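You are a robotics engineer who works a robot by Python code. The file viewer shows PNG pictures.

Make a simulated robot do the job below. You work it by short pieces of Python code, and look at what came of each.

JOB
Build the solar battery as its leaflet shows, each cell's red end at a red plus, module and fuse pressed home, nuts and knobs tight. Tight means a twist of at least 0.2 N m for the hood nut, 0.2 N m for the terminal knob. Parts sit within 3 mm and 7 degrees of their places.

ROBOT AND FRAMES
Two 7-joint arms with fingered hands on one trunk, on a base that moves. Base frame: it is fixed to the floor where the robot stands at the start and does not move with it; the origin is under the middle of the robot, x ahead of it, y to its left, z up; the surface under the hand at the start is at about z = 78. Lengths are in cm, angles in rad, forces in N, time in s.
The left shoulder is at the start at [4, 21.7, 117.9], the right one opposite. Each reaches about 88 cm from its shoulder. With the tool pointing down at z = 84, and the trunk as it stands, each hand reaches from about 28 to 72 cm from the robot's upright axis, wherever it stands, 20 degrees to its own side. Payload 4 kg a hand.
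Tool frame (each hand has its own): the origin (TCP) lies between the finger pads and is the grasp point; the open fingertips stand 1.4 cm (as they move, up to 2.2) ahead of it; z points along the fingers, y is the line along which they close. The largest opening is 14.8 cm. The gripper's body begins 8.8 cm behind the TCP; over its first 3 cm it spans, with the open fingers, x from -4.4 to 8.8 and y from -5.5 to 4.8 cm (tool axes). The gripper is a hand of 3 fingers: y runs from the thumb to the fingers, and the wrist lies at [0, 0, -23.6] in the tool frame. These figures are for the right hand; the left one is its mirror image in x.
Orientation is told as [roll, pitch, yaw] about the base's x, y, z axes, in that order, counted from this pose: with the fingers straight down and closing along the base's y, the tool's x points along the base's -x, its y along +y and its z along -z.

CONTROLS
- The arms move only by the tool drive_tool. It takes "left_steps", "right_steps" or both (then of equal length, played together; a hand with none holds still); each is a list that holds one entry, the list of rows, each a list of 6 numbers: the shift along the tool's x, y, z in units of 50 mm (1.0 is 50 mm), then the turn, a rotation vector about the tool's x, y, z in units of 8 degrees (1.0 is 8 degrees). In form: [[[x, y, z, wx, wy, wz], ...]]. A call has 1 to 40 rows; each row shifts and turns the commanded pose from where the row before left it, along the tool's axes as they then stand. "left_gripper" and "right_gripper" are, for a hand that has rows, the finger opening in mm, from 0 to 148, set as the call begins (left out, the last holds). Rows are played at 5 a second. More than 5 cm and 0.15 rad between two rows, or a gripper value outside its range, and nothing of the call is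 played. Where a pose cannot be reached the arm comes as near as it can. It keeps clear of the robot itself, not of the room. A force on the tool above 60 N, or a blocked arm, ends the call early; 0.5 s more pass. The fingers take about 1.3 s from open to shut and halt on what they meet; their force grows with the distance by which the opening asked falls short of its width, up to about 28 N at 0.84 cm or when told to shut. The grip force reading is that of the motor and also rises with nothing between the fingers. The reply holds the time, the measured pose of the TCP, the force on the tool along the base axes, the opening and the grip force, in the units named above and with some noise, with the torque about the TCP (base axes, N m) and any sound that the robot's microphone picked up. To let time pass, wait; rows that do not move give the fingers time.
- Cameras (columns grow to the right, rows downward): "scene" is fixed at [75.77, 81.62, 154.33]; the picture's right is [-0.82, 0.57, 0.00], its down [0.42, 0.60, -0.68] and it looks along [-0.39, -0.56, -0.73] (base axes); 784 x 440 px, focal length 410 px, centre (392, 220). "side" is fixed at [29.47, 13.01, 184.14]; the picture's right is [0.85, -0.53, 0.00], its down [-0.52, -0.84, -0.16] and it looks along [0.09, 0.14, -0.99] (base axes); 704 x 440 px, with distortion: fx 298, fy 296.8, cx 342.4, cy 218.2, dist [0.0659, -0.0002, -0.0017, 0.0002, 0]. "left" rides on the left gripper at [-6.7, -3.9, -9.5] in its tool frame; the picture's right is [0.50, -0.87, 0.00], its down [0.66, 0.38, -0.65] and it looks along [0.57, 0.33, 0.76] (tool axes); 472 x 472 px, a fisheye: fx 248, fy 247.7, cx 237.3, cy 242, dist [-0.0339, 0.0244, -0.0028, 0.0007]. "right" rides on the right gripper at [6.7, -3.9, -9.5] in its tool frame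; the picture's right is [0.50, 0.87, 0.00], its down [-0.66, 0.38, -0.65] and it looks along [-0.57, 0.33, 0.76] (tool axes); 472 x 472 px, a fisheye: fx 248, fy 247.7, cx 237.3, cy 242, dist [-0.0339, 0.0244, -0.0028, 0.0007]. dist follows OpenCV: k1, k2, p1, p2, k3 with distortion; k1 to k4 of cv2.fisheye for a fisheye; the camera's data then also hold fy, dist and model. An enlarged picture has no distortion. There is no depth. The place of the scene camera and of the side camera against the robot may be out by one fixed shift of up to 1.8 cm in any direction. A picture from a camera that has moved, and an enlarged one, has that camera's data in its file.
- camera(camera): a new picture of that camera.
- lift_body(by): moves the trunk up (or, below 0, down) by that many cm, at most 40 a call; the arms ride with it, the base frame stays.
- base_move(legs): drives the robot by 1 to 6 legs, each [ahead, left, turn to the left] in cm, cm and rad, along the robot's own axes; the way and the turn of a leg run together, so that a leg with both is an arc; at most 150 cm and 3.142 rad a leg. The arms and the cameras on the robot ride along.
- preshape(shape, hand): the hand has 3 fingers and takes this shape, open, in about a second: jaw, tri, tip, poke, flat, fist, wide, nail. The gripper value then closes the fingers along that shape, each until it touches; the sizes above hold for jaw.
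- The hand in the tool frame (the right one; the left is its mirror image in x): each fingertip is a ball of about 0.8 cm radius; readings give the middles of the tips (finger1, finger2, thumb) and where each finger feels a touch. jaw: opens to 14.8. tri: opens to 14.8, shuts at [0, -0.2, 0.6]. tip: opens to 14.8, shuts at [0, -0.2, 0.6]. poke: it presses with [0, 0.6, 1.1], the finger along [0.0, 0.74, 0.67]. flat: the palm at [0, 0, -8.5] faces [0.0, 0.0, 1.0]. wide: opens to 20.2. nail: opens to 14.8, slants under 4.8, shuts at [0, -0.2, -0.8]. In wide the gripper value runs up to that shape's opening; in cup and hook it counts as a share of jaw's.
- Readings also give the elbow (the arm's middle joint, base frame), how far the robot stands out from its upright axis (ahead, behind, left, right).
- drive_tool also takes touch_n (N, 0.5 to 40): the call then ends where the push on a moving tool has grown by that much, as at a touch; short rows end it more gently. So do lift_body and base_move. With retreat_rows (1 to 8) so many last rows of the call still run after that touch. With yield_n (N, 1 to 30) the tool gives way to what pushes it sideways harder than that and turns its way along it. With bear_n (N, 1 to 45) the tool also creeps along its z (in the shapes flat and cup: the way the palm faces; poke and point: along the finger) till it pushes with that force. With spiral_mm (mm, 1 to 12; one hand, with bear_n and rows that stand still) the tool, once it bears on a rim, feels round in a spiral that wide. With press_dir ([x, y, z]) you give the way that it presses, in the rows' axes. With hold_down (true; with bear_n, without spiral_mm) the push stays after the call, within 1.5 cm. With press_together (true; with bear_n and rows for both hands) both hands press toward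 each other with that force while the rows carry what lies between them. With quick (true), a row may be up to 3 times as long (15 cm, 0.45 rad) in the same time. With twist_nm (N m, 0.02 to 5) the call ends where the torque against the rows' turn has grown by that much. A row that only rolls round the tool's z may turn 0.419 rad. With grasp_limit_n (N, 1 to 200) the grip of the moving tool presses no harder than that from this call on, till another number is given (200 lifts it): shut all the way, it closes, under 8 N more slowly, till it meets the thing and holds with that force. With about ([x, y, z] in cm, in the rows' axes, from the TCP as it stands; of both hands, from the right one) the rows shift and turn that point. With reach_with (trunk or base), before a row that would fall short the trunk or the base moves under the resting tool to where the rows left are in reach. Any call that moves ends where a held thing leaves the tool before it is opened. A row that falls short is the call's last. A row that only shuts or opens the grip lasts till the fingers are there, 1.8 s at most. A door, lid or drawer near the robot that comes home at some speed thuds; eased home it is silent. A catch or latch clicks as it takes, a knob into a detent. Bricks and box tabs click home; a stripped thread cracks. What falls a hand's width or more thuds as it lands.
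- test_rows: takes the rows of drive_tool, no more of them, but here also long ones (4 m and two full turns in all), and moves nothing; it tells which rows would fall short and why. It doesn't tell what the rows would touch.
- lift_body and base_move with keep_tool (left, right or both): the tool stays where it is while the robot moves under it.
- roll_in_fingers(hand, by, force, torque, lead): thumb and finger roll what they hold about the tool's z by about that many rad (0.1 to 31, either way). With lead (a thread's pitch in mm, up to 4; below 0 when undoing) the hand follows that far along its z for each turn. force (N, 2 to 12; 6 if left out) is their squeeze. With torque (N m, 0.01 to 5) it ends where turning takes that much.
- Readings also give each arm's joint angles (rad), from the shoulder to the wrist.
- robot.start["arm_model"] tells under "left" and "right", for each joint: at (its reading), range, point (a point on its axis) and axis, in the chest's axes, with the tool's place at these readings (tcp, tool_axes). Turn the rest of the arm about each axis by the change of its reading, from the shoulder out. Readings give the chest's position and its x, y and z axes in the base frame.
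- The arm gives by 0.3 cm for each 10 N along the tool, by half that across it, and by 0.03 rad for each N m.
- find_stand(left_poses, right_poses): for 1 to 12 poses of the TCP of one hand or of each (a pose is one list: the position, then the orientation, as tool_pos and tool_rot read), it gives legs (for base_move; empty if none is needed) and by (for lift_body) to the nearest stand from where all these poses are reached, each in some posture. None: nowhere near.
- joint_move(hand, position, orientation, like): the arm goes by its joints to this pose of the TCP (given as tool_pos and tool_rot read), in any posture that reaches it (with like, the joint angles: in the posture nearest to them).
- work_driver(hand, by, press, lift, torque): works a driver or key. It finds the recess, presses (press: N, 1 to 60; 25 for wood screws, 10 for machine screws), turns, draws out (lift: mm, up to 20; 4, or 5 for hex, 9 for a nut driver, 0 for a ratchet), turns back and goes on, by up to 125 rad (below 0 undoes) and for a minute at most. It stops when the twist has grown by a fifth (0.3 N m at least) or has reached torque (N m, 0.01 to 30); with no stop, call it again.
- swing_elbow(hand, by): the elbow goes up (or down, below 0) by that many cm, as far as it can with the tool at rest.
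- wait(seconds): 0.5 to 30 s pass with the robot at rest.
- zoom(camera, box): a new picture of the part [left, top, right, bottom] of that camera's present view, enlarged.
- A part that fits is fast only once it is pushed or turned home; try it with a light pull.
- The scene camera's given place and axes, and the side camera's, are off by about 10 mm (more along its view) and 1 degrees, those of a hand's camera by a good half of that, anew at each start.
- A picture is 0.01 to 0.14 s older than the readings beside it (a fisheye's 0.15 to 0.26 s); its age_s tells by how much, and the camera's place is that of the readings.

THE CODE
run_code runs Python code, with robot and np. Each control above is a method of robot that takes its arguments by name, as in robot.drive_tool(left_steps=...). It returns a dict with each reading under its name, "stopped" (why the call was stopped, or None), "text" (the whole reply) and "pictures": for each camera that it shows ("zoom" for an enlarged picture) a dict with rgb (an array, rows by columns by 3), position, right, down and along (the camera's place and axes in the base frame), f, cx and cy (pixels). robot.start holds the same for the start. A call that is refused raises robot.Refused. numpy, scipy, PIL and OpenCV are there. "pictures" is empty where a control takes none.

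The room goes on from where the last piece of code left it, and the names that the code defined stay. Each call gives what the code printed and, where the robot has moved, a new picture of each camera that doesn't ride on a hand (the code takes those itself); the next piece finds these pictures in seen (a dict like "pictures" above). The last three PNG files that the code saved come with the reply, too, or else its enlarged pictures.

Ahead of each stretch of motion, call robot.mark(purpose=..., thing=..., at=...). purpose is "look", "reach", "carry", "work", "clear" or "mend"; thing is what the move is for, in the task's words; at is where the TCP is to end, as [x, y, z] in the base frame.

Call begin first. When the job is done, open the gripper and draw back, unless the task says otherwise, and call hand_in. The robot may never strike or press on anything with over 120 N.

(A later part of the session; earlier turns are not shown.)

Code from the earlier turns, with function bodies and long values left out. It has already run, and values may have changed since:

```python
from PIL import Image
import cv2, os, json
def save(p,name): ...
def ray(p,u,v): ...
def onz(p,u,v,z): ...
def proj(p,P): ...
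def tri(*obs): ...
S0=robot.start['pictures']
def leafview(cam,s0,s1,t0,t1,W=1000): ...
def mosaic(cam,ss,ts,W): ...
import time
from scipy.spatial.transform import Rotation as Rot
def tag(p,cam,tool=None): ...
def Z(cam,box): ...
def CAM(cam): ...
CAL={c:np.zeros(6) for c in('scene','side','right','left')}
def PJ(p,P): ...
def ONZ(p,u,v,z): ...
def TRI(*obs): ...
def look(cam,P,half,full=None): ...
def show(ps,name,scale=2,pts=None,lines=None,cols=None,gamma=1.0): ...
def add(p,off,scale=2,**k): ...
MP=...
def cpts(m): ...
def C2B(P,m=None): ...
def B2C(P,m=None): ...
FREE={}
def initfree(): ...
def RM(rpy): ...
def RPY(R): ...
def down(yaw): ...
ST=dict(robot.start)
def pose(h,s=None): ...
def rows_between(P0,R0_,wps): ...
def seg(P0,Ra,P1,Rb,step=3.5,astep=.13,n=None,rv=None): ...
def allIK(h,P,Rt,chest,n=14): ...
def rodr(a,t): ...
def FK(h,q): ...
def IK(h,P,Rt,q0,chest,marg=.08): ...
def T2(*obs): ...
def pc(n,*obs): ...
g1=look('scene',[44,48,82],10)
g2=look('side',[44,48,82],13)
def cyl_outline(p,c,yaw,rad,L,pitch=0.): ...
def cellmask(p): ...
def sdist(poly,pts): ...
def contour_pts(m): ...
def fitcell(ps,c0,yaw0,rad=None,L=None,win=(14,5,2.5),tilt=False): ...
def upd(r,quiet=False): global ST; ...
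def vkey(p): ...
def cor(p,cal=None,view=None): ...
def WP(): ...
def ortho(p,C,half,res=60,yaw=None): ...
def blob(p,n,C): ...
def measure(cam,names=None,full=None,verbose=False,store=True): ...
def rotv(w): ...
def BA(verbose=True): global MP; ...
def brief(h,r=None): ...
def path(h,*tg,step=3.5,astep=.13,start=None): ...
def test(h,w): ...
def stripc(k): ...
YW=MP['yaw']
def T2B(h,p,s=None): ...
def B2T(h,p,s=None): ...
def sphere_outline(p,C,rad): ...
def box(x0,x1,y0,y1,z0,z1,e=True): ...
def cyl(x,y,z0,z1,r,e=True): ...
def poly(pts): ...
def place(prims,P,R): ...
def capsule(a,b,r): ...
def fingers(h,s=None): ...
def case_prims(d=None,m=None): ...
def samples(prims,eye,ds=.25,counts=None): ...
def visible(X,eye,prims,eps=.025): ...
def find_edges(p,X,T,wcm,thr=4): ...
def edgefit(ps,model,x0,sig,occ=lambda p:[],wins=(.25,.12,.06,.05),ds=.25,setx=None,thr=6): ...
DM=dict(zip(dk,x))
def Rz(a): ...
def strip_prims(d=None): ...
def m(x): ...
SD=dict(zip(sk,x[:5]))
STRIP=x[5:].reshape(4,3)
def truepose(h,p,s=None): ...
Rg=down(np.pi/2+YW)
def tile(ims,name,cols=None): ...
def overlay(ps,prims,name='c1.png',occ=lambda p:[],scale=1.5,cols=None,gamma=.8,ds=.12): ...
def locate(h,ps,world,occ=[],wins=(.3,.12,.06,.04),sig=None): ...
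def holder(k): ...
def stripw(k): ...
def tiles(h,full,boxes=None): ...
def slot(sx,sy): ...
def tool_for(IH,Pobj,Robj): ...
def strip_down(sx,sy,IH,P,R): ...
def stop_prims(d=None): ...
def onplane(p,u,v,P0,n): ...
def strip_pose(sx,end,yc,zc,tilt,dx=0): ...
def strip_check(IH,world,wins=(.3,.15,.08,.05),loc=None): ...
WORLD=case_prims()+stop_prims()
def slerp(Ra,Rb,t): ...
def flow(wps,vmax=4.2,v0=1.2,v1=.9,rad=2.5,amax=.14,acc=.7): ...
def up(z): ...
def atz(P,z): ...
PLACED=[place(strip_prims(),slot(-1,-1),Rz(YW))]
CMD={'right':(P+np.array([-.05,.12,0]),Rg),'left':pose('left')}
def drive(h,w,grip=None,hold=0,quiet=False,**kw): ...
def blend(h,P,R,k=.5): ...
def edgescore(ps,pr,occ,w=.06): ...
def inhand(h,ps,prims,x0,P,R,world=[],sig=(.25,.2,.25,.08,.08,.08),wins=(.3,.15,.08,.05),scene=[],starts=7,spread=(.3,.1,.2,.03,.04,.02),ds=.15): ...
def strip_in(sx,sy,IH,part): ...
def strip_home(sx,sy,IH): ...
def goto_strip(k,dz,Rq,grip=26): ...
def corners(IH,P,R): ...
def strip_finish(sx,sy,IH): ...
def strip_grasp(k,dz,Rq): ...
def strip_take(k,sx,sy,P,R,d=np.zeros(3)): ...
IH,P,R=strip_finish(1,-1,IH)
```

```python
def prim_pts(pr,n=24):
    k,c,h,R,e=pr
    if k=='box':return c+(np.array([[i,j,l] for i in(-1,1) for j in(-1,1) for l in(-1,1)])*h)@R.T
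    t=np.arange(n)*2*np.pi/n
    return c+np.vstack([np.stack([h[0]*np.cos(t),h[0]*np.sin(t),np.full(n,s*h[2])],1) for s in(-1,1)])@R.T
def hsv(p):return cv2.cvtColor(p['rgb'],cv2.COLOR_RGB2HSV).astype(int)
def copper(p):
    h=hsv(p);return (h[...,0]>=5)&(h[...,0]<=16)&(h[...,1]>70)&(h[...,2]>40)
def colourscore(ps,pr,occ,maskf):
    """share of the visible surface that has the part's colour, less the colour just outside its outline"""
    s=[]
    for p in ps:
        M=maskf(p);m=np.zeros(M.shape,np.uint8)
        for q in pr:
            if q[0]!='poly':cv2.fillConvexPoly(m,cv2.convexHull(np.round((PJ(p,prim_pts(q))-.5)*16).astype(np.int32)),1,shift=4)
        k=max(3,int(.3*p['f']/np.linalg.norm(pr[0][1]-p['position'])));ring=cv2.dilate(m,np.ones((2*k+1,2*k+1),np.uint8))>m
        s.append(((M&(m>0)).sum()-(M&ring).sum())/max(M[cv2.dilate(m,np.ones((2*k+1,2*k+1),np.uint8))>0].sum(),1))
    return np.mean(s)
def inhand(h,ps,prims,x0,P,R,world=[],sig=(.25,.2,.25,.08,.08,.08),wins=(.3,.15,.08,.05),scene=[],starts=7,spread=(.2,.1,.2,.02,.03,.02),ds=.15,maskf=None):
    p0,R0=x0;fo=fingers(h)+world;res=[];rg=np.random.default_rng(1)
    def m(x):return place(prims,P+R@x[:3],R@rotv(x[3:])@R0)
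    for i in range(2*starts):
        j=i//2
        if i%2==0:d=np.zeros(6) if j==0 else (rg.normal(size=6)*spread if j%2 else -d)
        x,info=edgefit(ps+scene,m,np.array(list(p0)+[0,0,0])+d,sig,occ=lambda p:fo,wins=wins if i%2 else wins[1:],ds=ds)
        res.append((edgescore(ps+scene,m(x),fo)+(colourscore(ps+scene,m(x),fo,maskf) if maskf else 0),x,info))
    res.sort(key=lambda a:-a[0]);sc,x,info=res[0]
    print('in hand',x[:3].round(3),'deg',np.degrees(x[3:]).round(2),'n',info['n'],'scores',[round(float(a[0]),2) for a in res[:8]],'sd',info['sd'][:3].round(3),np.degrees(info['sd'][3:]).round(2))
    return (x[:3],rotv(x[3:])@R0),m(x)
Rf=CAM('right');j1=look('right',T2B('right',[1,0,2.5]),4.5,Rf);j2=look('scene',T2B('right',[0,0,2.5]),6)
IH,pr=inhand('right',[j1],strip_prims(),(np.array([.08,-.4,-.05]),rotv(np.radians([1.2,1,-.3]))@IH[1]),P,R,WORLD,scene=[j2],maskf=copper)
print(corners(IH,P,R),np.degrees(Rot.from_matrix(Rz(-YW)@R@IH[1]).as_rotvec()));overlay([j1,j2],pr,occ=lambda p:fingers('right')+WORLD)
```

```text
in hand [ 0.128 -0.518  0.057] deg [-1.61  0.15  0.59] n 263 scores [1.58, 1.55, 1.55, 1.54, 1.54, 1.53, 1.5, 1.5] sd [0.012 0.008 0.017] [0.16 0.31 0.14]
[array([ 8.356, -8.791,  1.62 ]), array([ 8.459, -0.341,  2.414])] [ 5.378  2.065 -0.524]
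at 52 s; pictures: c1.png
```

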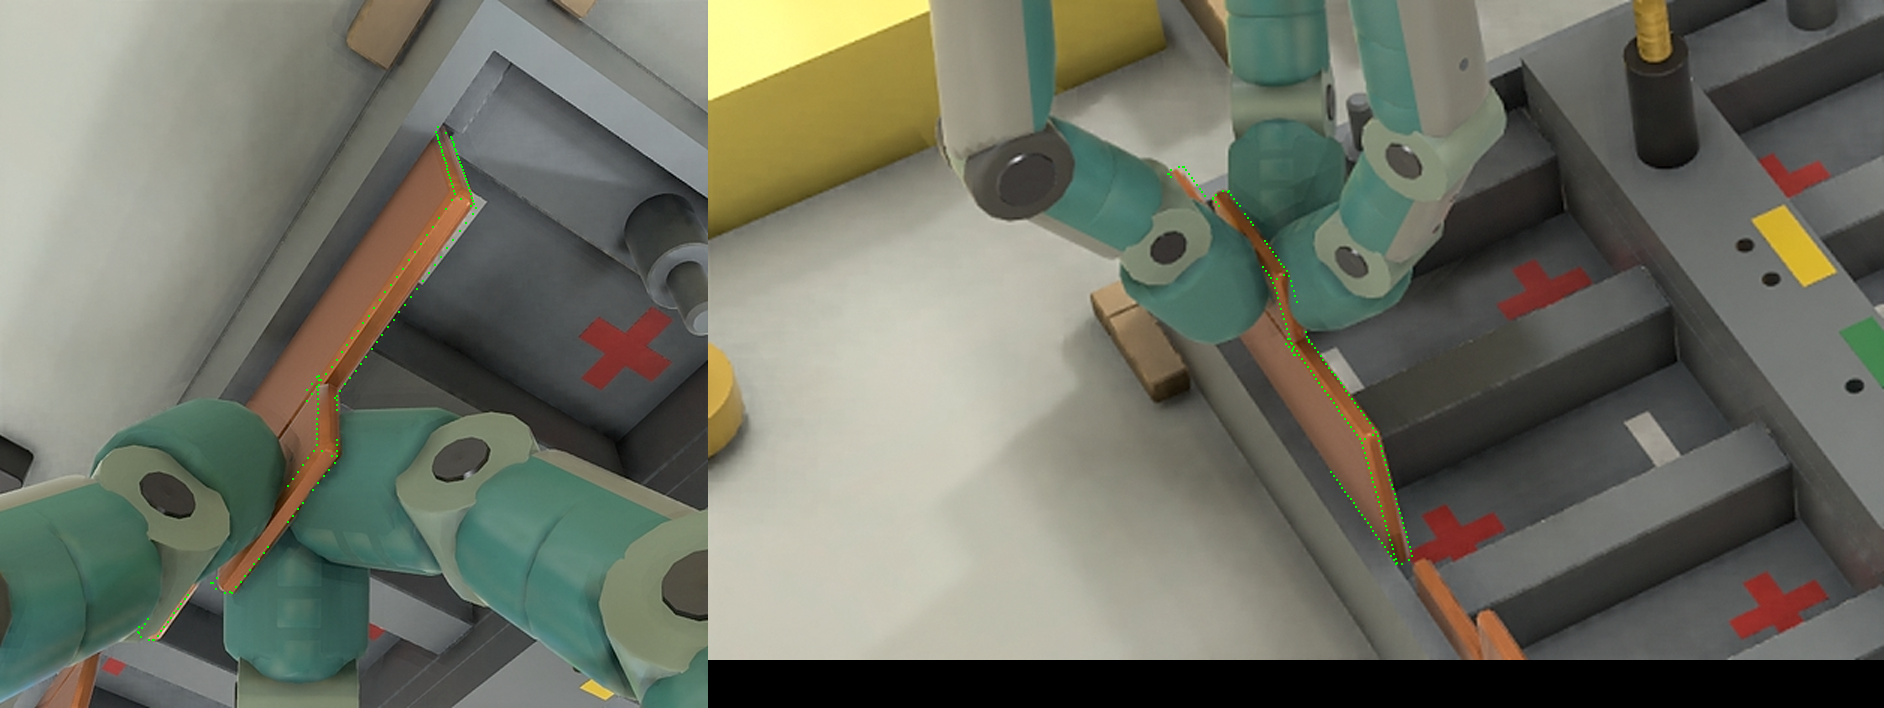

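```python
def strip_check(IH,world,wins=(.3,.15,.08,.05),loc=None):
    Rf=CAM('right');tl=tiles('right',Rf);j1=look('right',T2B('right',[1,0,2.5]),4.5,Rf);j2=look('scene',T2B('right',[0,0,2.5]),6)
    P,R=pose('right')
    P,R=locate('right',tl,loc or world,occ=place(strip_prims(),P+R@IH[0],R@IH[1]))
    IH,pr=inhand('right',[j1],strip_prims(),IH,P,R,world,scene=[j2],wins=wins,maskf=copper,starts=5)
    Ro=R@IH[1];Po=P+R@IH[0]
    print('strip in case',B2C(Po).round(2),'tilt',np.degrees(Rot.from_matrix(Rz(-YW)@Ro).as_rotvec()).round(1),'corners',corners(IH,P,R))
    overlay([j1,j2],pr+world,occ=lambda p:fingers('right'));return IH,P,R
strip_home(1,-1,IH);IH,P,R=strip_check(IH,WORLD+sum(PLACED,[]));blend('right',P,R,.4);
```

```text
right t 53.2 pos [54.24, 18.97, 83.97] rot [-0.099, 0.001, 1.546] F [-0.7, 0.7, 1.6] T [-0.01, 0.07, 0.02] open 0.29 grip 14.0 stopped None
    right_fingertips: [[0.61, 0.51, 0.31], [-0.5, 0.48, 0.55], [-0.03, -0.89, 0.68]]
    right_touch: [-, -, [-0.07, -0.39, 0.44]]
    right_joint angles: [1.494, 0.136, -1.791, 1.384, -2.161, 1.552, 0.853]
    right joints allow a turn about the tool's z of: [2.443, -3.84]
    err [ 0.15 -0.13  0.05] [ 0.001 -0.007 -0.001] rows 5
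located [54.132 19.059 83.944] [-0.099  0.001  1.549] vs reading [-0.11  0.09 -0.03] n 812 inl 0.75 sd [0.013 0.015 0.01 ]
in hand [ 0.154 -0.541 -0.131] deg [-0.02 -0.45  0.58] n 253 scores [1.5, 1.5, 1.46, 1.41, 1.4, 1.38, 1.38, 1.17] sd [0.011 0.009 0.018] [0.29 0.34 0.14]
strip in case [ 8.46 -4.67  4.77] tilt [ 0.6 -0.4 -0.4] corners [array([ 8.46 , -8.862, -0.023]), array([ 8.526, -0.375,  0.062])]
true - cmd [ 0.04 -0.04  0.03] [ 0.001 -0.007  0.003]
at 53 s; pictures: scene, side, c1.png
```

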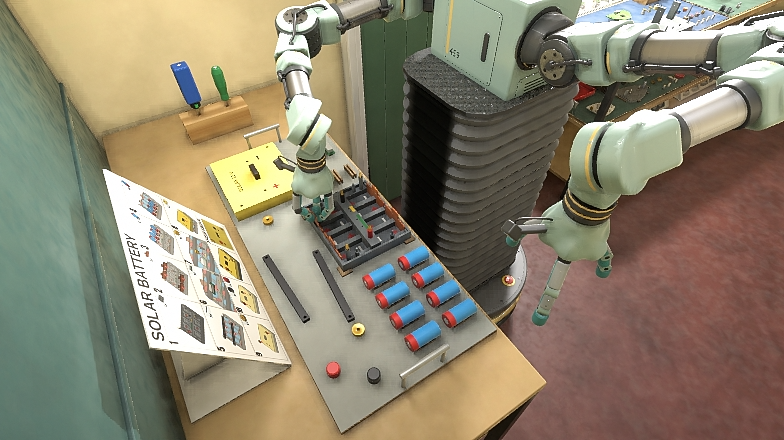

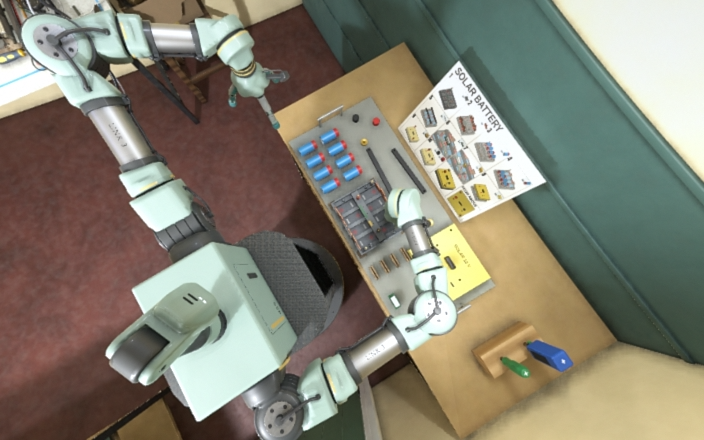

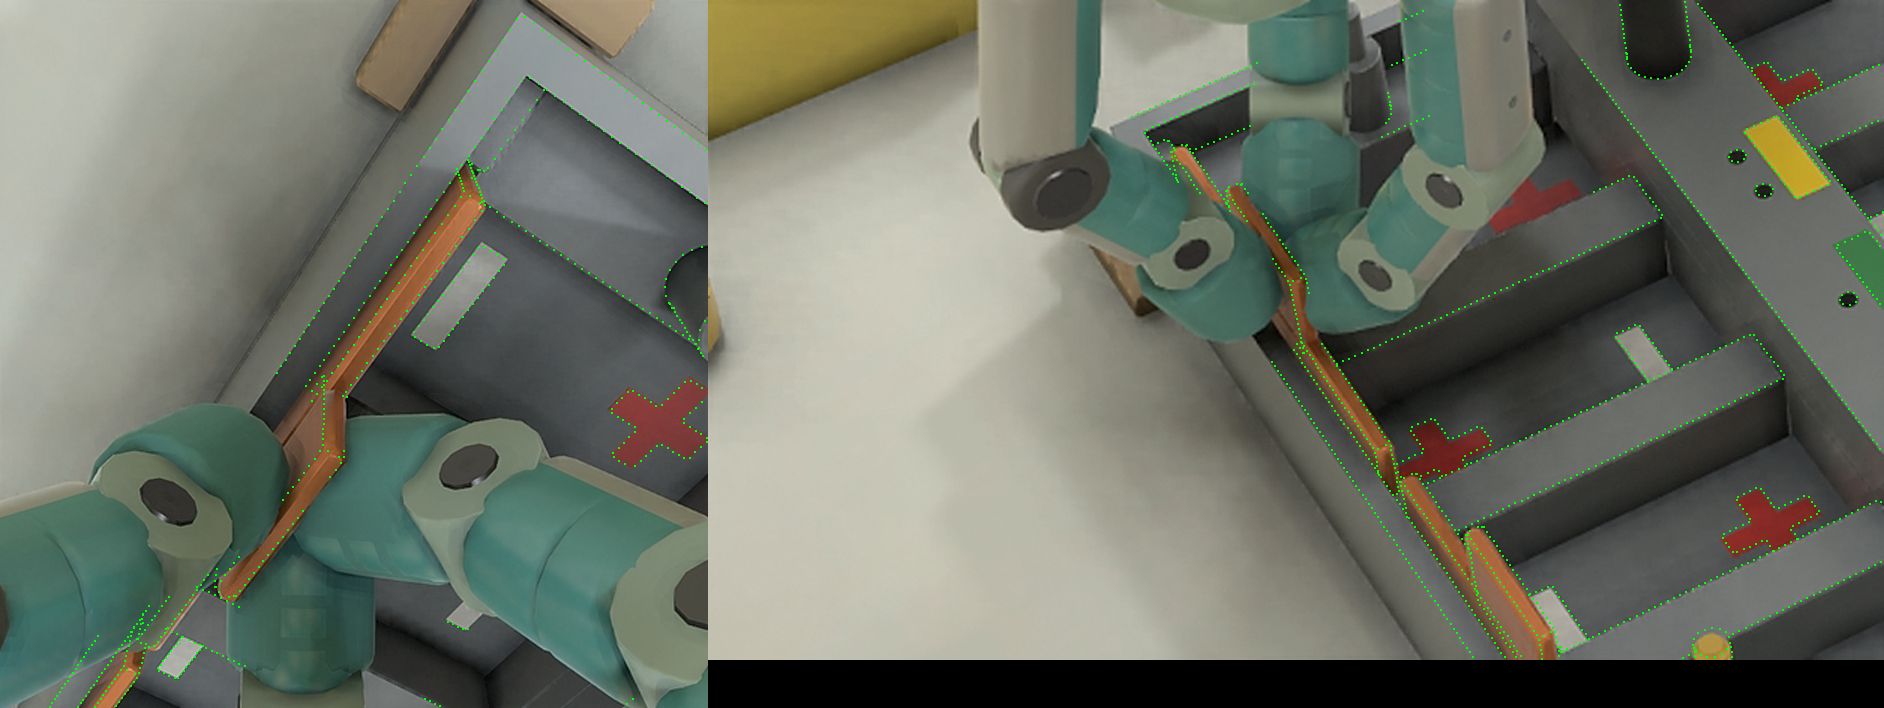

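```python
PLACED.append(place(strip_prims(),slot(1,-1),Rz(YW)))
P,R=CMD['right'];PK=np.array([40.5,-6.5,94.])
robot.mark(purpose='clear',thing='copper strip',at=list(map(float,PK)))
w=flow([(P,R),(atz(P,90.5),R),(PK,Rg)],v1=1.5);w=[w[0]]+w
if test('right',w):drive('right',w,grip=26)
# the fingertips showed the right camera's mount to be off by this much (tool axes)
Rcam={h:pose(h,robot.start)[1].T@cor(tag(S0[h],h))['R0'] for h in('left','right')}
CAL['right']=CAL['right']+np.r_[Rcam['right'].T@np.array([.03,.12,0]),0,0,0]
CELL={}
for nm,uv in dict(n0=(748,722),n1=(653,567),n2=(560,412),n3=(468,260),f0=(1018,568),f1=(924,414),f2=(830,262),f3=(738,112)).items():
    x,n,e=fitcell([g1,g2],ONZ(g2,uv[0]/2,uv[1]/2,80.5),-.027);CELL[nm]=x;print(nm,x,B2C(x[:3]),round(e,2))
ch=np.array(ST['chest position'])
for T in([50,40.3,90],[50,57,83],[41,57,83],[51,17,84],[41,17,84],[41,31,84],[67,30,81],[68,53,82]):
    for yaw in(0,np.pi):
        q,e=IK('left',np.array(T,float),down(yaw),np.array([1.6,.5,-1.9,1.8,-2.,1.45,-.7+yaw]),ch);print(T,round(yaw,1),q.round(2),round(e,2),(FK('left',q)[2][3]+ch).round(0))
```

```text
every row is in reach
right t 56.9 pos [40.54, -6.63, 93.85] rot [-0.002, -0.002, 1.54] F [0.3, -0.4, -0.2] T [0.0, 0.02, 0.0] open 2.57 grip 0.1 stopped None
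    right_fingertips: [[1.76, 1.02, 0.6], [-1.87, 1.11, 0.64], [-0.08, -2.13, 0.67]]
    right_joint angles: [1.751, 0.939, -1.813, 2.169, -2.065, 1.71, 0.721]
    right joints allow a turn about the tool's z of: [2.793, -3.84]
    err [ 0.04 -0.13 -0.15] [ 0.002 -0.002 -0.003] rows 11
n0 [40.954 40.442 80.491 -0.025  1.585  6.71  -0.   ] [-5.814 16.503  1.132] 0.39
n1 [41.105 45.941 80.521 -0.026  1.58   6.707 -0.   ] [-5.811 22.005  1.162] 0.43
n2 [41.25  51.462 80.51  -0.027  1.593  6.693  0.   ] [-5.815 27.528  1.15 ] 0.37
n3 [41.372 56.956 80.472 -0.022  1.583  6.718 -0.   ] [-5.841 33.023  1.112] 0.34
f0 [50.155 40.201 80.481 -0.025  1.577  6.742 -0.   ] [ 3.391 16.511  1.122] 0.35
f1 [50.303 45.699 80.517 -0.023  1.577  6.745 -0.   ] [ 3.391 22.011  1.158] 0.39
f2 [50.451 51.22  80.5   -0.027  1.597  6.74  -0.   ] [ 3.389 27.533  1.14 ] 0.3
f3 [50.599 56.697 80.472 -0.021  1.575  6.799  0.   ] [ 3.39  33.013  1.113] 0.31
[50, 40.3, 90] 0 [ 1.72  0.72 -1.95  1.75 -1.95  1.52 -1.01] 0.0 [ 33.  61. 121.]
[50, 40.3, 90] 3.1 [ 1.72  0.72 -1.95  1.75 -1.95  1.52  2.13] 0.0 [ 33.  61. 121.]
[50, 57, 83] 0 [ 1.6   0.97 -2.01  1.54 -1.93  1.37 -1.4 ] 0.0 [ 27.  68. 118.]
[50, 57, 83] 3.1 [ 1.6   0.98 -2.    1.54 -1.93  1.37  1.74] 0.0 [ 27.  68. 118.]
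[41, 57, 83] 0 [ 1.64  1.18 -2.07  1.91 -2.08  1.37 -1.21] 0.0 [ 20.  72. 118.]
[41, 57, 83] 3.1 [ 1.65  1.18 -2.07  1.91 -2.08  1.37  1.93] 0.0 [ 20.  72. 118.]
[51, 17, 84] 0 [ 1.54  0.14 -1.88  1.42 -1.98  1.49 -0.72] 0.0 [ 41.  41. 116.]
[51, 17, 84] 3.1 [ 1.54  0.14 -1.88  1.42 -1.98  1.49  2.42] 0.0 [ 41.  41. 116.]
[41, 17, 84] 0 [ 1.54  0.2  -1.88  1.83 -2.13  1.52 -0.36] 0.0 [ 40.  44. 116.]
[41, 17, 84] 3.1 [ 1.53  0.2  -1.87  1.83 -2.13  1.52  2.78] 0.0 [ 40.  44. 116.]
[41, 31, 84] 0 [ 1.57  0.58 -1.94  2.05 -2.17  1.47 -0.5 ] 0.0 [ 36.  57. 117.]
[41, 31, 84] 3.1 [ 1.57  0.57 -1.95  2.05 -2.17  1.47  2.65] 0.0 [ 36.  57. 117.]
[67, 30, 81] 0 [ 1.38 -0.06 -1.86  0.19 -1.8   1.58 -1.78] 0.33 [ 39.  34. 110.]
[67, 30, 81] 3.1 [ 1.38 -0.06 -1.86  0.19 -1.79  1.58  1.36] 0.33 [ 39.  34. 110.]
[68, 53, 82] 0 [ 1.39  0.29 -1.79  0.19 -1.8   1.55 -2.13] 1.35 [ 39.  47. 111.]
[68, 53, 82] 3.1 [ 1.39  0.29 -1.79  0.19 -1.8   1.55  1.01] 1.35 [ 39.  47. 111.]
at 57 s; pictures: scene, side
```

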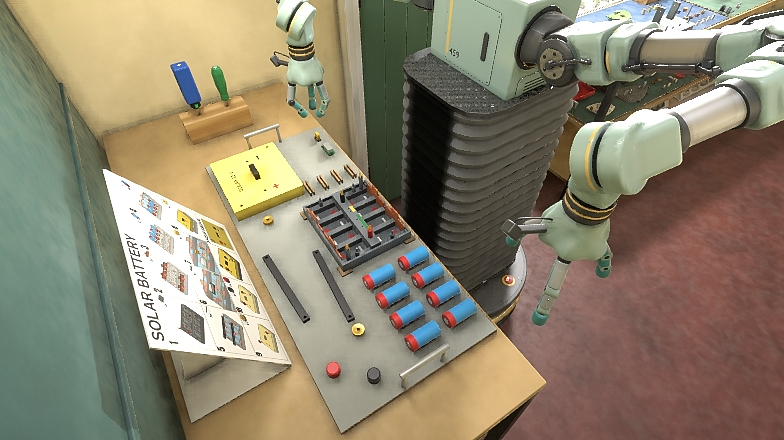

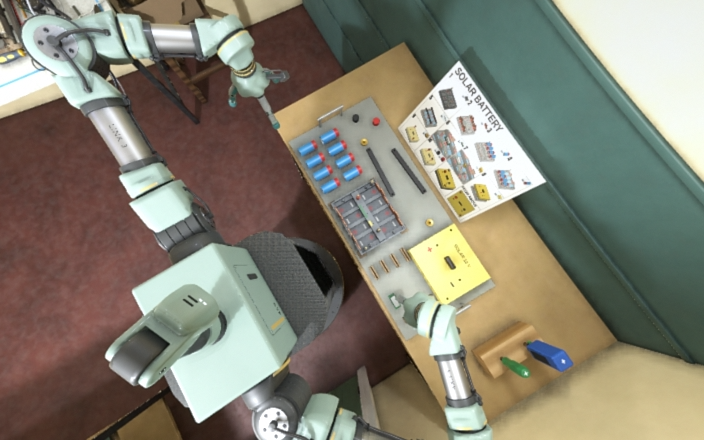

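```python
WORLD=case_prims()+stop_prims()+sum(PLACED,[])
k1=look('side',C2B([0,0,2]),13);k2=look('scene',C2B([0,0,2]),11)
overlay([k1,k2],WORLD,scale=1.3)
CR,CL=1.6,6.74
RXZ=np.array([[0,0,1.],[0,1,0],[-1,0,0]])
def cell_prims():return [('cyl',np.zeros(3),np.array([CR-.01,CR-.01,CL/2-.03]),RXZ,True)]
def sdf(X,prims):
    d=np.full(len(X),1e3);who=np.zeros(len(X),int)
    for i,(k,c,h,R,e) in enumerate(prims):
        if k=='poly':continue
        q=(X-c)@R
        q=np.abs(q)-h if k=='box' else np.stack([np.hypot(q[:,0],q[:,1])-h[0],np.abs(q[:,2])-h[2]],1)
        s=np.linalg.norm(np.maximum(q,0),axis=1)+np.minimum(q.max(1),0);who=np.where(s<d,i,who);d=np.minimum(d,s)
    return d,who
def finger_pts(rc):
    """axis points of the three fingers (tool frame) for a tip-sphere radius rc"""
    out=[]
    for a in np.radians([30,150,-90]):
        u=np.array([np.cos(a),np.sin(a),0]);z=np.array([0,0,1.])
        B=np.array([3.9,-8.9]);T=np.array([rc,.68]);d=np.linalg.norm(T-B);L1,L2=5.75,4.8
        aa=(L1*L1-L2*L2+d*d)/(2*d);hh=np.sqrt(max(L1*L1-aa*aa,0));e=(T-B)/d;J=B+aa*e+hh*np.array([e[1],-e[0]])
        out+=[u*q[0]+z*q[1] for q in list(np.linspace(T,J,17))+list(np.linspace(J,B,6))[1:]]
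    return np.array(out)
FR_=.85
def cell_grip(alpha):
    """cell axis in the tool frame, and the tip radius, for contacts alpha above the diameter"""
    D=CR+FR_-.03;d=D*np.cos(alpha);rc=2*d/1.5
    return np.array([0,-.25*rc,.68+D*np.sin(alpha)]),rc
def bay(row,k,z=CR,o=0):return C2B([(1 if row=='f' else -1)*4.76,(1.5-k)*MP['pit']+o,z])
def cell_tool(C,yaw,tilt,alpha,s=0):
    """tilt>0 raises the two fingers; s shifts the hand along the case's x"""
    R=down(YW+yaw)@rotv([-tilt,0,0]);c,rc=cell_grip(alpha);return C-R@c+Rz(YW)@[s,0,0],R,rc
def lowest(row,k,yaw,tilt,alpha,s,o,others,op=.2):
    W=WORLD+sum([place(cell_prims(),bay(*b),Rz(YW)) for b in others],[])
    z0=CR if abs(o)<.08 else max(CR,DM['rh']+np.sqrt(CR**2-(1.683-abs(o))**2))
    P,R,rc=cell_tool(bay(row,k,0,o),yaw,tilt,alpha,s);X=finger_pts(rc+op)@R.T+P
    zs=np.arange(4.6,z0-.01,-.05);d,who=sdf(np.vstack([X+up(z) for z in zs]),W);d=d.reshape(len(zs),-1).min(1)-FR_
    bad=np.where(d<0)[0];return (zs[bad[0]]+.05 if len(bad) else z0)-CR
print(finger_pts(3.17)[[44,60]])
for nm,a in dict(f2=('f',2,0,[]),f1=('f',1,np.pi,[('f',2)]),f3=('f',3,np.pi,[('f',2)]),f0=('f',0,np.pi,[('f',1)])).items():
  for al in(15,20,25):
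    res=[(round(lowest(a[0],a[1],a[2],np.radians(t),np.radians(al),s,o,a[3]),2),t,s,o) for t in(-20,-10,0,10,15,20) for s in(-.4,-.2,0,.2,.4) for o in((0,) if nm!='f0' else(0,-.4,-.8))]
    print(nm,al,sorted(res)[:4],'untilted',[r for r in res if r[1]==0 and r[2]==0])
```

```text
[[ 0.    -3.17   0.68 ]
 [ 0.    -5.657 -3.425]]
f2 15 [(np.float64(0.9), 15, 0, 0), (np.float64(1.05), 15, -0.2, 0), (np.float64(1.05), 15, 0.2, 0), (np.float64(1.1), 10, 0, 0)] untilted [(np.float64(1.5), 0, 0, 0)]
f2 20 [(np.float64(0.65), 15, 0, 0), (np.float64(0.8), 10, 0, 0), (np.float64(0.85), 15, -0.2, 0), (np.float64(0.85), 15, 0.2, 0)] untilted [(np.float64(1.2), 0, 0, 0)]
f2 25 [(np.float64(0.45), 10, 0, 0), (np.float64(0.45), 15, 0, 0), (np.float64(0.6), 15, -0.2, 0), (np.float64(0.6), 15, 0.2, 0)] untilted [(np.float64(0.8), 0, 0, 0)]
f1 15 [(np.float64(0.9), 15, 0, 0), (np.float64(1.05), 15, -0.2, 0), (np.float64(1.05), 15, 0.2, 0), (np.float64(1.1), 10, 0, 0)] untilted [(np.float64(1.5), 0, 0, 0)]
f1 20 [(np.float64(0.65), 15, 0, 0), (np.float64(0.8), 10, 0, 0), (np.float64(0.85), 15, -0.2, 0), (np.float64(0.85), 15, 0.2, 0)] untilted [(np.float64(1.2), 0, 0, 0)]
f1 25 [(np.float64(0.45), 10, 0, 0), (np.float64(0.45), 15, 0, 0), (np.float64(0.6), 15, -0.2, 0), (np.float64(0.6), 15, 0.2, 0)] untilted [(np.float64(0.85), 0, 0, 0)]
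f3 15 [(np.float64(1.25), 10, -0.2, 0), (np.float64(1.25), 10, 0, 0), (np.float64(1.25), 10, 0.2, 0), (np.float64(1.3), 10, 0.4, 0)] untilted [(np.float64(1.5), 0, 0, 0)]
f3 20 [(np.float64(1.05), 10, -0.2, 0), (np.float64(1.05), 10, 0, 0), (np.float64(1.05), 10, 0.2, 0), (np.float64(1.1), 10, 0.4, 0)] untilted [(np.float64(1.2), 0, 0, 0)]
f3 25 [(np.float64(0.75), 10, -0.2, 0), (np.float64(0.75), 10, 0, 0), (np.float64(0.75), 10, 0.2, 0), (np.float64(0.85), 0, 0, 0)] untilted [(np.float64(0.85), 0, 0, 0)]
f0 15 [(np.float64(2.75), 0, -0.4, -0.8), (np.float64(2.75), 0, -0.2, -0.8), (np.float64(2.85), -10, -0.4, -0.8), (np.float64(2.85), -10, -0.4, -0.4)] untilted [(np.float64(3.05), 0, 0, 0), (np.float64(3.05), 0, 0, -0.4), (np.float64(3.05), 0, 0, -0.8)]
f0 20 [(np.float64(2.5), -10, -0.4, -0.8), (np.float64(2.5), -10, -0.4, -0.4), (np.float64(2.5), -10, -0.4, 0), (np.float64(2.5), 0, -0.4, -0.8)] untilted [(np.float64(2.8), 0, 0, 0), (np.float64(2.8), 0, 0, -0.4), (np.float64(2.8), 0, 0, -0.8)]
f0 25 [(np.float64(2.15), -10, -0.4, -0.8), (np.float64(2.15), -10, -0.4, -0.4), (np.float64(2.15), -10, -0.4, 0), (np.float64(2.2), 0, -0.4, -0.8)] untilted [(np.float64(2.5), 0, 0, 0), (np.float64(2.5), 0, 0, -0.4), (np.float64(2.45), 0, 0, -0.8)]
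at 57 s; pictures: c1.png
```

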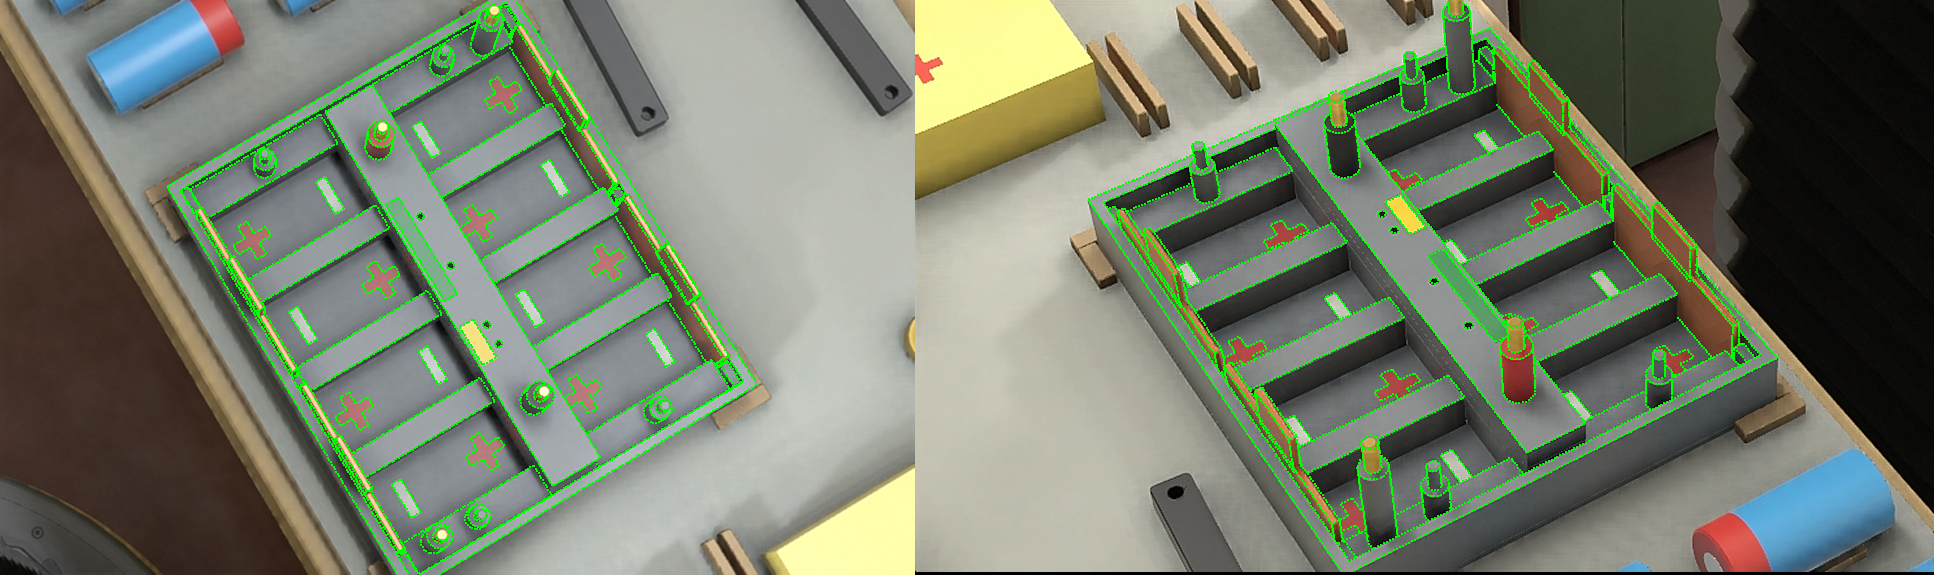

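```python
WN=[q for q in WORLD if q[0]!='poly']
def lowest(row,k,yaw,tilt,alpha,s,o,others,op=.2,step=.1):
    C=bay(row,k,0,o);W=[q for q in WN if np.min(sdf(np.array([C+up(3)]),[q])[0])<7.5]+sum([place(cell_prims(),bay(*b),Rz(YW)) for b in others],[])
    z0=CR if abs(o)<.08 else max(CR,DM['rh']+np.sqrt(CR**2-(1.683-abs(o))**2))
    P,R,rc=cell_tool(C,yaw,tilt,alpha,s);X=finger_pts(rc+op)[::2]@R.T+P
    zs=z0+np.arange(0,3,step)[::-1];d,who=sdf(np.vstack([X+up(z) for z in zs]),W);d=d.reshape(len(zs),-1).min(1)-FR_
    bad=np.where(d<0)[0];return round(float((zs[bad[0]]+step if len(bad) else z0)-z0),2),round(float(z0-CR),2)
t0=time.time()
for yaw in(0,np.pi):
  for oth in([],[('f',1)]):
    res=[]
    for t in(-30,-15,0,15,30,45):
        for s in(-.4,0,.4):
            for o in(0,-.6,-.9,-1.2,-1.45):
                a,b=lowest('f',0,yaw,np.radians(t),np.radians(25),s,o,oth);res.append((round(a+b,2),a,t,s,o))
    print(round(yaw,1),oth,sorted(res)[:8])
print(time.time()-t0)
```

```text
0 [] [(1.1, 0.0, 30, 0.4, -0.6), (1.32, 0.0, 15, 0.4, -0.9), (1.32, 0.0, 30, 0.4, -0.9), (1.45, 0.0, 0, 0.4, -1.2), (1.45, 0.0, 15, 0.4, -1.2), (1.45, 0.0, 30, 0.4, -1.2), (1.45, 0.0, 45, -0.4, -1.2), (1.45, 0.0, 45, 0, -1.2)]
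0 [('f', 1)] [(1.45, 0.0, 0, 0.4, -1.2), (1.51, 0.0, 0, 0, -1.45), (1.51, 0.0, 0, 0.4, -1.45), (1.82, 0.5, 15, 0.4, -0.9), (1.95, 0.5, -15, 0.4, -1.2), (1.95, 0.5, 15, 0, -1.2), (1.95, 0.5, 15, 0.4, -1.2), (2.01, 0.5, -15, 0.4, -1.45)]
3.1 [] [(1.51, 0.0, 0, -0.4, -1.45), (1.65, 0.2, 0, -0.4, -1.2), (1.91, 0.4, -15, -0.4, -1.45), (1.95, 0.5, -15, -0.4, -1.2), (2.12, 0.8, 0, -0.4, -0.9), (2.21, 0.7, -30, 0, -1.45), (2.32, 1.0, -15, -0.4, -0.9), (2.4, 1.3, -15, -0.4, -0.6)]
3.1 [('f', 1)] [(1.51, 0.0, 0, -0.4, -1.45), (1.65, 0.2, 0, -0.4, -1.2), (1.95, 0.5, -15, -0.4, -1.2), (2.01, 0.5, -15, -0.4, -1.45), (2.12, 0.8, 0, -0.4, -0.9), (2.32, 1.0, -15, -0.4, -0.9), (2.4, 1.3, -15, -0.4, -0.6), (2.4, 1.3, 0, -0.4, -0.6)]
2.038644313812256
at 57 s; pictures: none, as the robot has not moved
```

```python
AL=np.radians(25)
CELLS={k:np.array([v[0],v[1],80.5]) for k,v in CELL.items()}
G,Rc,rc=cell_tool(CELLS['f0'],0,np.radians(12),AL)
T=G-Rc[:,2]*9
q0=np.array(ST['left_joint angles']);q1,e=IK('left',T,Rc,np.array([1.6,.7,-1.95,1.8,-2.,1.45,-1]),ch);print(T,q1,e)
for t in np.linspace(0,1,11):
    p,Rr,pts,_=FK('left',q0+(q1-q0)*t);print(round(t,1),(p+ch).round(0),'z axis',Rr[:,2].round(2),'elbow',(pts[3]+ch).round(0),'wrist',(pts[5]+ch).round(0))
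print(robot.test_rows(left_steps=[rows_between(*pose('left'),seg(*pose('left'),T,Rc)+seg(T,Rc,*cell_tool(bay('f',2,3),0,.2,AL)[:2]))])['text'])
```

```text
[50.113 38.691 91.121] [ 1.776  0.553 -2.017  1.743 -2.047  1.678 -0.955] 2.10874754295794e-06
0.0 [ 35.  67. 103.] z axis [ 0.  0. -1.] elbow [  8.  72. 133.] wrist [ 34.  67. 126.]
0.1 [33. 68. 99.] z axis [ 0.02 -0.11 -0.99] elbow [  6.  74. 128.] wrist [ 33.  70. 122.]
0.2 [33. 66. 95.] z axis [ 0.02 -0.22 -0.98] elbow [  5.  76. 123.] wrist [ 32.  71. 118.]
0.3 [34. 63. 91.] z axis [-0.   -0.32 -0.95] elbow [  7.  76. 118.] wrist [ 34.  70. 113.]
0.4 [36. 58. 87.] z axis [-0.04 -0.39 -0.92] elbow [ 10.  75. 114.] wrist [ 37.  67. 109.]
0.5 [38. 53. 86.] z axis [-0.09 -0.41 -0.91] elbow [ 15.  74. 111.] wrist [ 40.  62. 107.]
0.6 [40. 48. 85.] z axis [-0.14 -0.39 -0.91] elbow [ 20.  71. 110.] wrist [ 44.  57. 106.]
0.7 [42. 43. 85.] z axis [-0.17 -0.31 -0.94] elbow [ 25.  68. 111.] wrist [ 46.  50. 107.]
0.8 [45. 40. 86.] z axis [-0.16 -0.17 -0.97] elbow [ 30.  65. 114.] wrist [ 48.  44. 109.]
0.9 [47. 39. 88.] z axis [-0.1   0.   -0.99] elbow [ 34.  61. 118.] wrist [ 50.  38. 111.]
1.0 [50. 39. 91.] z axis [ 0.01  0.21 -0.98] elbow [ 36.  56. 124.] wrist [ 50.  34. 114.]
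left hand would fall short: row 9, 10, 11, 12, 13, 14, 15, 16 (row 9: joint 1, 2 at its end (1 is at the shoulder); short by 0.4 cm and 0.0 rad; another posture of the arm reaches the last pose; with reach_with the robot looks for a place from which the rows are in reach)
left fingertips at the last pose, as now bent (base frame): [[57.9, 25.6, 84.6], [43.8, 26.0, 84.7], [50.5, 13.7, 82.2]]
at 57 s; pictures: scene, side
```

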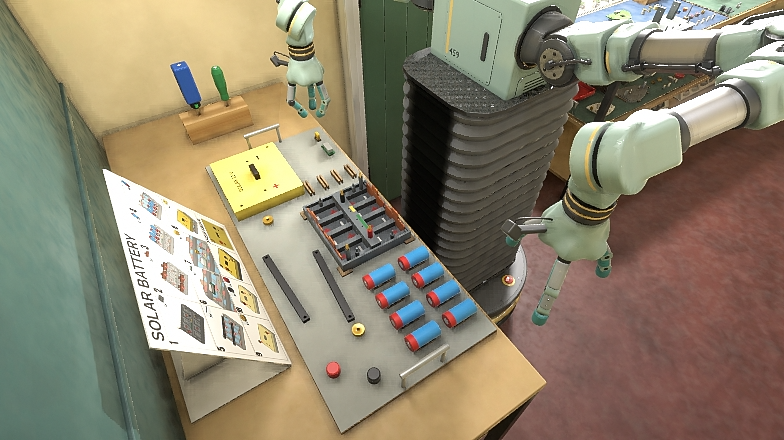

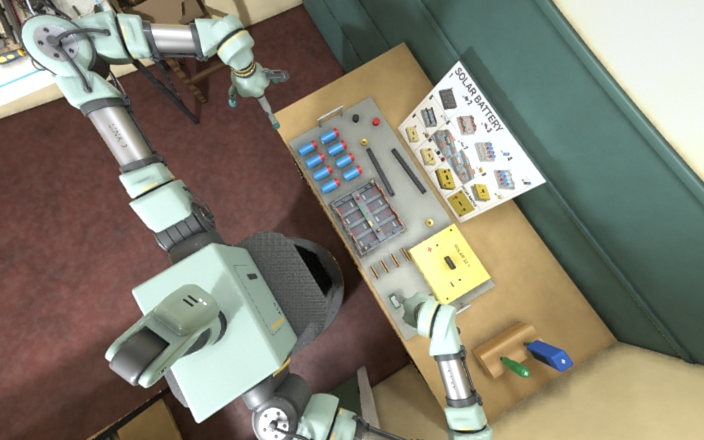

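```python
T=G-Rc[:,2]*20
q1,e=IK('left',T,Rc,np.array([1.8,.6,-1.85,1.8,-1.9,1.75,-1]),ch);print(T,q1,e)
zmin=[]
for t in np.linspace(0,1,11):
    p,Rr,pts,_=FK('left',q0+(q1-q0)*t);zmin.append(round(float((np.array(ST['left_fingertips'])@Rr.T+p+ch)[:,2].min()),1))
print(zmin)
if min(zmin)>88.5:
    robot.mark(purpose='reach',thing='cell',at=list(map(float,G)))
    r=upd(robot.joint_move(hand='left',position=list(map(float,T)),orientation=list(map(float,RPY(Rc))),like=list(map(float,q1))))
    CMD['left']=(T,Rc)
    L1=CAM('left');overlay([L1],WORLD+sum([place(cell_prims(),c,Rz(YW)) for c in CELLS.values()],[]),scale=2,occ=lambda p:fingers('left'),ds=.3)
```

```text
[ 50.048  36.405 101.88 ] [ 1.956  0.513 -1.935  1.716 -1.955  1.884 -1.082] 1.5554082044665596e-06
[102.2, 98.5, 94.3, 90.5, 87.9, 86.9, 87.5, 89.3, 92.3, 96.5, 99.6]
at 57 s; pictures: none, as the robot has not moved
```

```python
robot.mark(purpose='reach',thing='cell',at=list(map(float,G)))
r=upd(robot.joint_move(hand='left',position=list(map(float,T)),orientation=list(map(float,RPY(Rc))),like=list(map(float,q1))))
CMD['left']=(T,Rc)
L1=CAM('left');overlay([L1],WORLD+sum([place(cell_prims(),c,Rz(YW)) for c in CELLS.values()],[]),scale=2,occ=lambda p:fingers('left'),ds=.3)
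```

```text
time_s: 62.2
left_tool_pos: [50.11, 36.32, 101.73]
left_tool_rot: [0.214, -0.001, -0.031]
left_force: [-0.4, -0.4, -1.2]
left_wrist_torque: [-0.02, 0.03, -0.02]
left_opening: 14.78
left_finger_force: 0.1
left_shape: jaw
left_fingertips: [[-7.06, 4.04, 0.5], [7.06, 4.07, 0.6], [-0.04, -8.18, 0.6]]
left_joint angles: [1.963, 0.517, -1.923, 1.735, -1.965, 1.899, -1.072]
left_elbow: [34.9, 54.78, 129.62]
right_tool_pos: [40.59, -6.74, 93.91]
right_tool_rot: [-0.002, -0.003, 1.54]
right_force: [-0.9, -0.8, 0.7]
right_wrist_torque: [0.01, 0.0, -0.01]
right_opening: 2.57
right_finger_force: 0.0
right_shape: tip
right_fingertips: [[1.76, 1.02, 0.6], [-1.87, 1.11, 0.64], [-0.08, -2.13, 0.67]]
right_joint angles: [1.752, 0.941, -1.813, 2.173, -2.065, 1.712, 0.724]
right_elbow: [27.55, -31.49, 121.35]
trunk travel left (down, up): [-35.0, 15.6]
robot x, y, heading: [-0.12, 17.9, 0.001]
stands out: [59.4, 27.6, 44.5, 56.4]
chest position: [0.56, 17.79, 117.85]
chest axes: [[1.0, -0.0016, -0.0045], [0.0016, 1.0, 0.0006], [0.0045, -0.0006, 1.0]]
at 62 s; pictures: scene, side, c1.png
```

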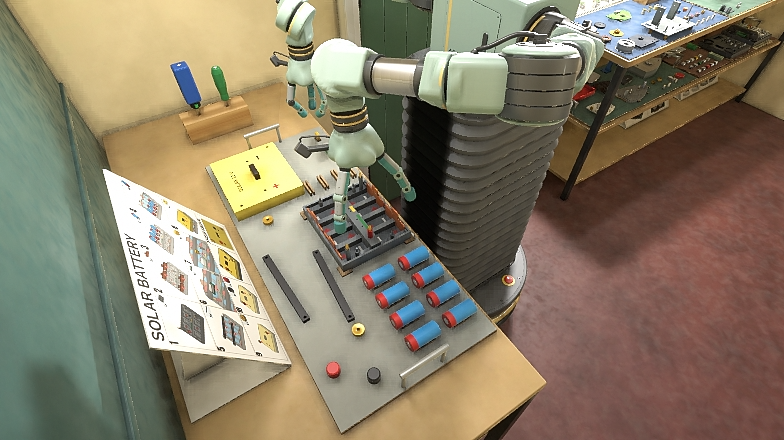

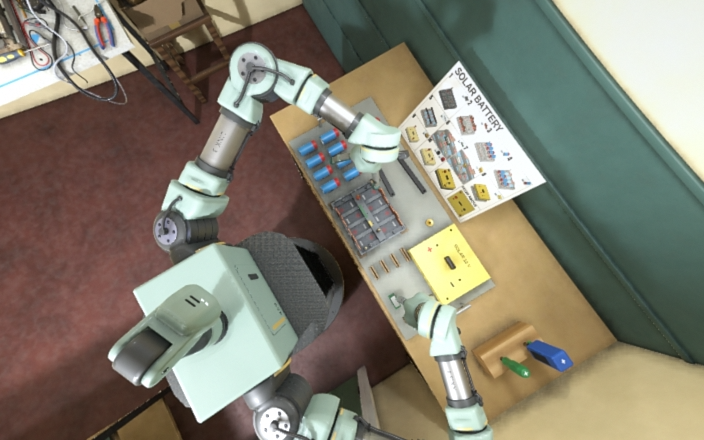

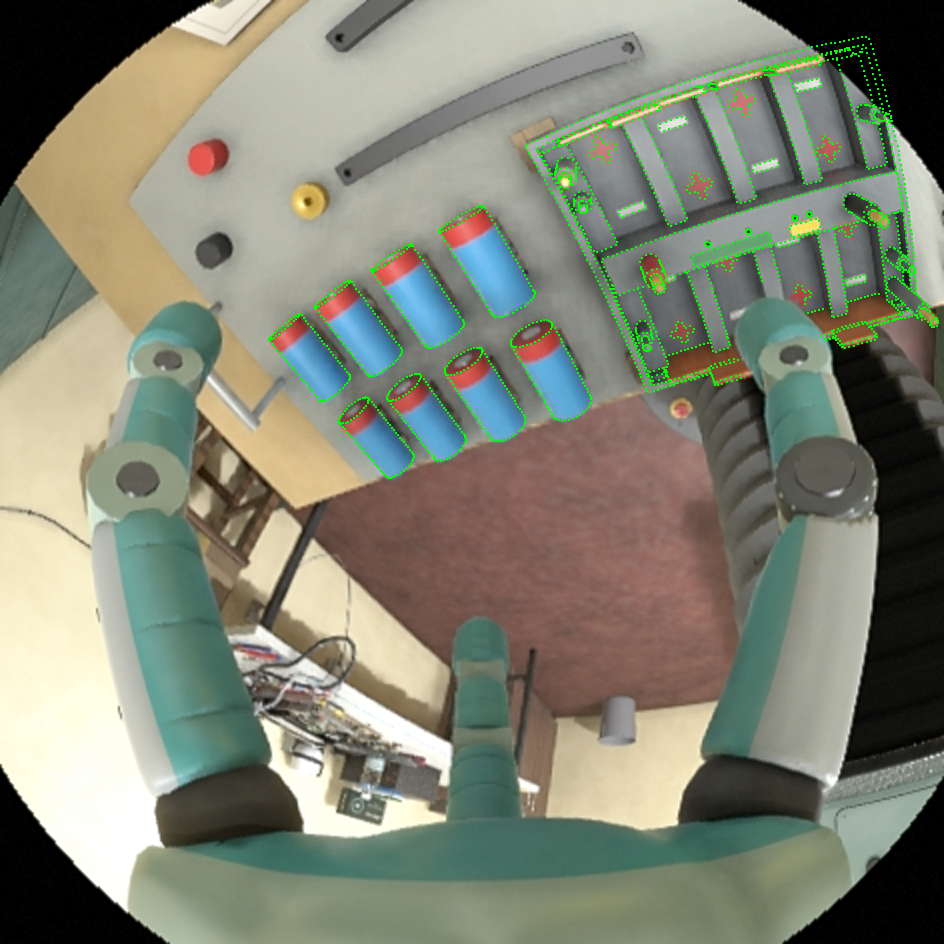

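```python
def cellsw(names):return sum([place(cell_prims(),CELLS[k],Rz(YW)) for k in names],[])
LB=[[30,50,230,250],[130,20,330,220],[230,40,430,240],[140,150,340,350]]
tl=tiles('left',L1,LB);P,R=locate('left',tl,WORLD+cellsw(CELLS),sig=[.2,.2,.2,.004,.004,.004]);blend('left',P,R,.5)
LOC=[('left',P-pose('left')[0],Rot.from_matrix(R@pose('left')[1].T).as_rotvec(),R)]
T=G+up(4.5)
w=flow([CMD['left'],(T+up(3),Rc),(T,Rc)],v1=1.2)
if test('left',w):drive('left',w,grip=50,hold=1)
L2=CAM('left');tl=tiles('left',L2,LB);P,R=locate('left',tl,WORLD+cellsw(CELLS),sig=[.2,.2,.2,.004,.004,.004])
LOC.append(('left',P-pose('left')[0],Rot.from_matrix(R@pose('left')[1].T).as_rotvec(),R));print(LOC[0][1:3],LOC[1][1:3])
m1=look('left',T2B('left',[0,0,0]),4.8,L2);m2=look('scene',T2B('left',[0,0,-1]),6)
tips=P+np.array(ST['left_fingertips'])@R.T
sp=[P+R@(np.array(t)*[1+.3/np.hypot(t[0],t[1])]*1*np.array([1,1,0])+[0,0,.7]) for t in ST['left_fingertips']]
show(m1,'c1.png',2,lines=[sphere_outline(m1,t,1.0) for t in sp]);show(m2,'c2.png',2,lines=[sphere_outline(m2,t,1.0) for t in sp])
tile([np.array(Image.open('c1.png')),np.array(Image.open('c2.png'))[:,300:1300]],'c3.png');os.remove('c1.png');os.remove('c2.png')
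```

```text
located [ 50.074  36.417 101.723] [ 0.21  -0.004 -0.032] vs reading [-0.04  0.1  -0.01] n 5776 inl 0.58 sd [0.008 0.011 0.004]
true - cmd [ 0.03  0.01 -0.16] [ 0.001 -0.004 -0.004]
every row is in reach
left t 64.3 pos [50.13, 40.5, 86.87] rot [0.212, 0.001, -0.024] F [-1.2, -0.2, 0.0] T [-0.01, -0.01, 0.01] open 4.82 grip 0.0 stopped None
    left_fingertips: [[-2.53, 1.57, 0.52], [2.55, 1.54, 0.51], [-0.03, -3.39, 0.64]]
    left_joint angles: [1.688, 0.595, -2.0, 1.749, -2.135, 1.66, -0.939]
    left joints allow a turn about the tool's z of: [2.094, -4.363]
    err [-0.04 -0.06  0.05] [0.003 0.001 0.004] rows 7
located [50.225 40.69  86.819] [ 0.208 -0.002 -0.027] vs reading [ 0.09  0.19 -0.05] n 1950 inl 0.68 sd [0.006 0.01  0.004]
(array([-0.036,  0.097, -0.007]), array([-0.004, -0.002, -0.001])) (array([ 0.095,  0.19 , -0.051]), array([-0.004, -0.003, -0.003]))
at 64 s; pictures: scene, side, c3.png
```

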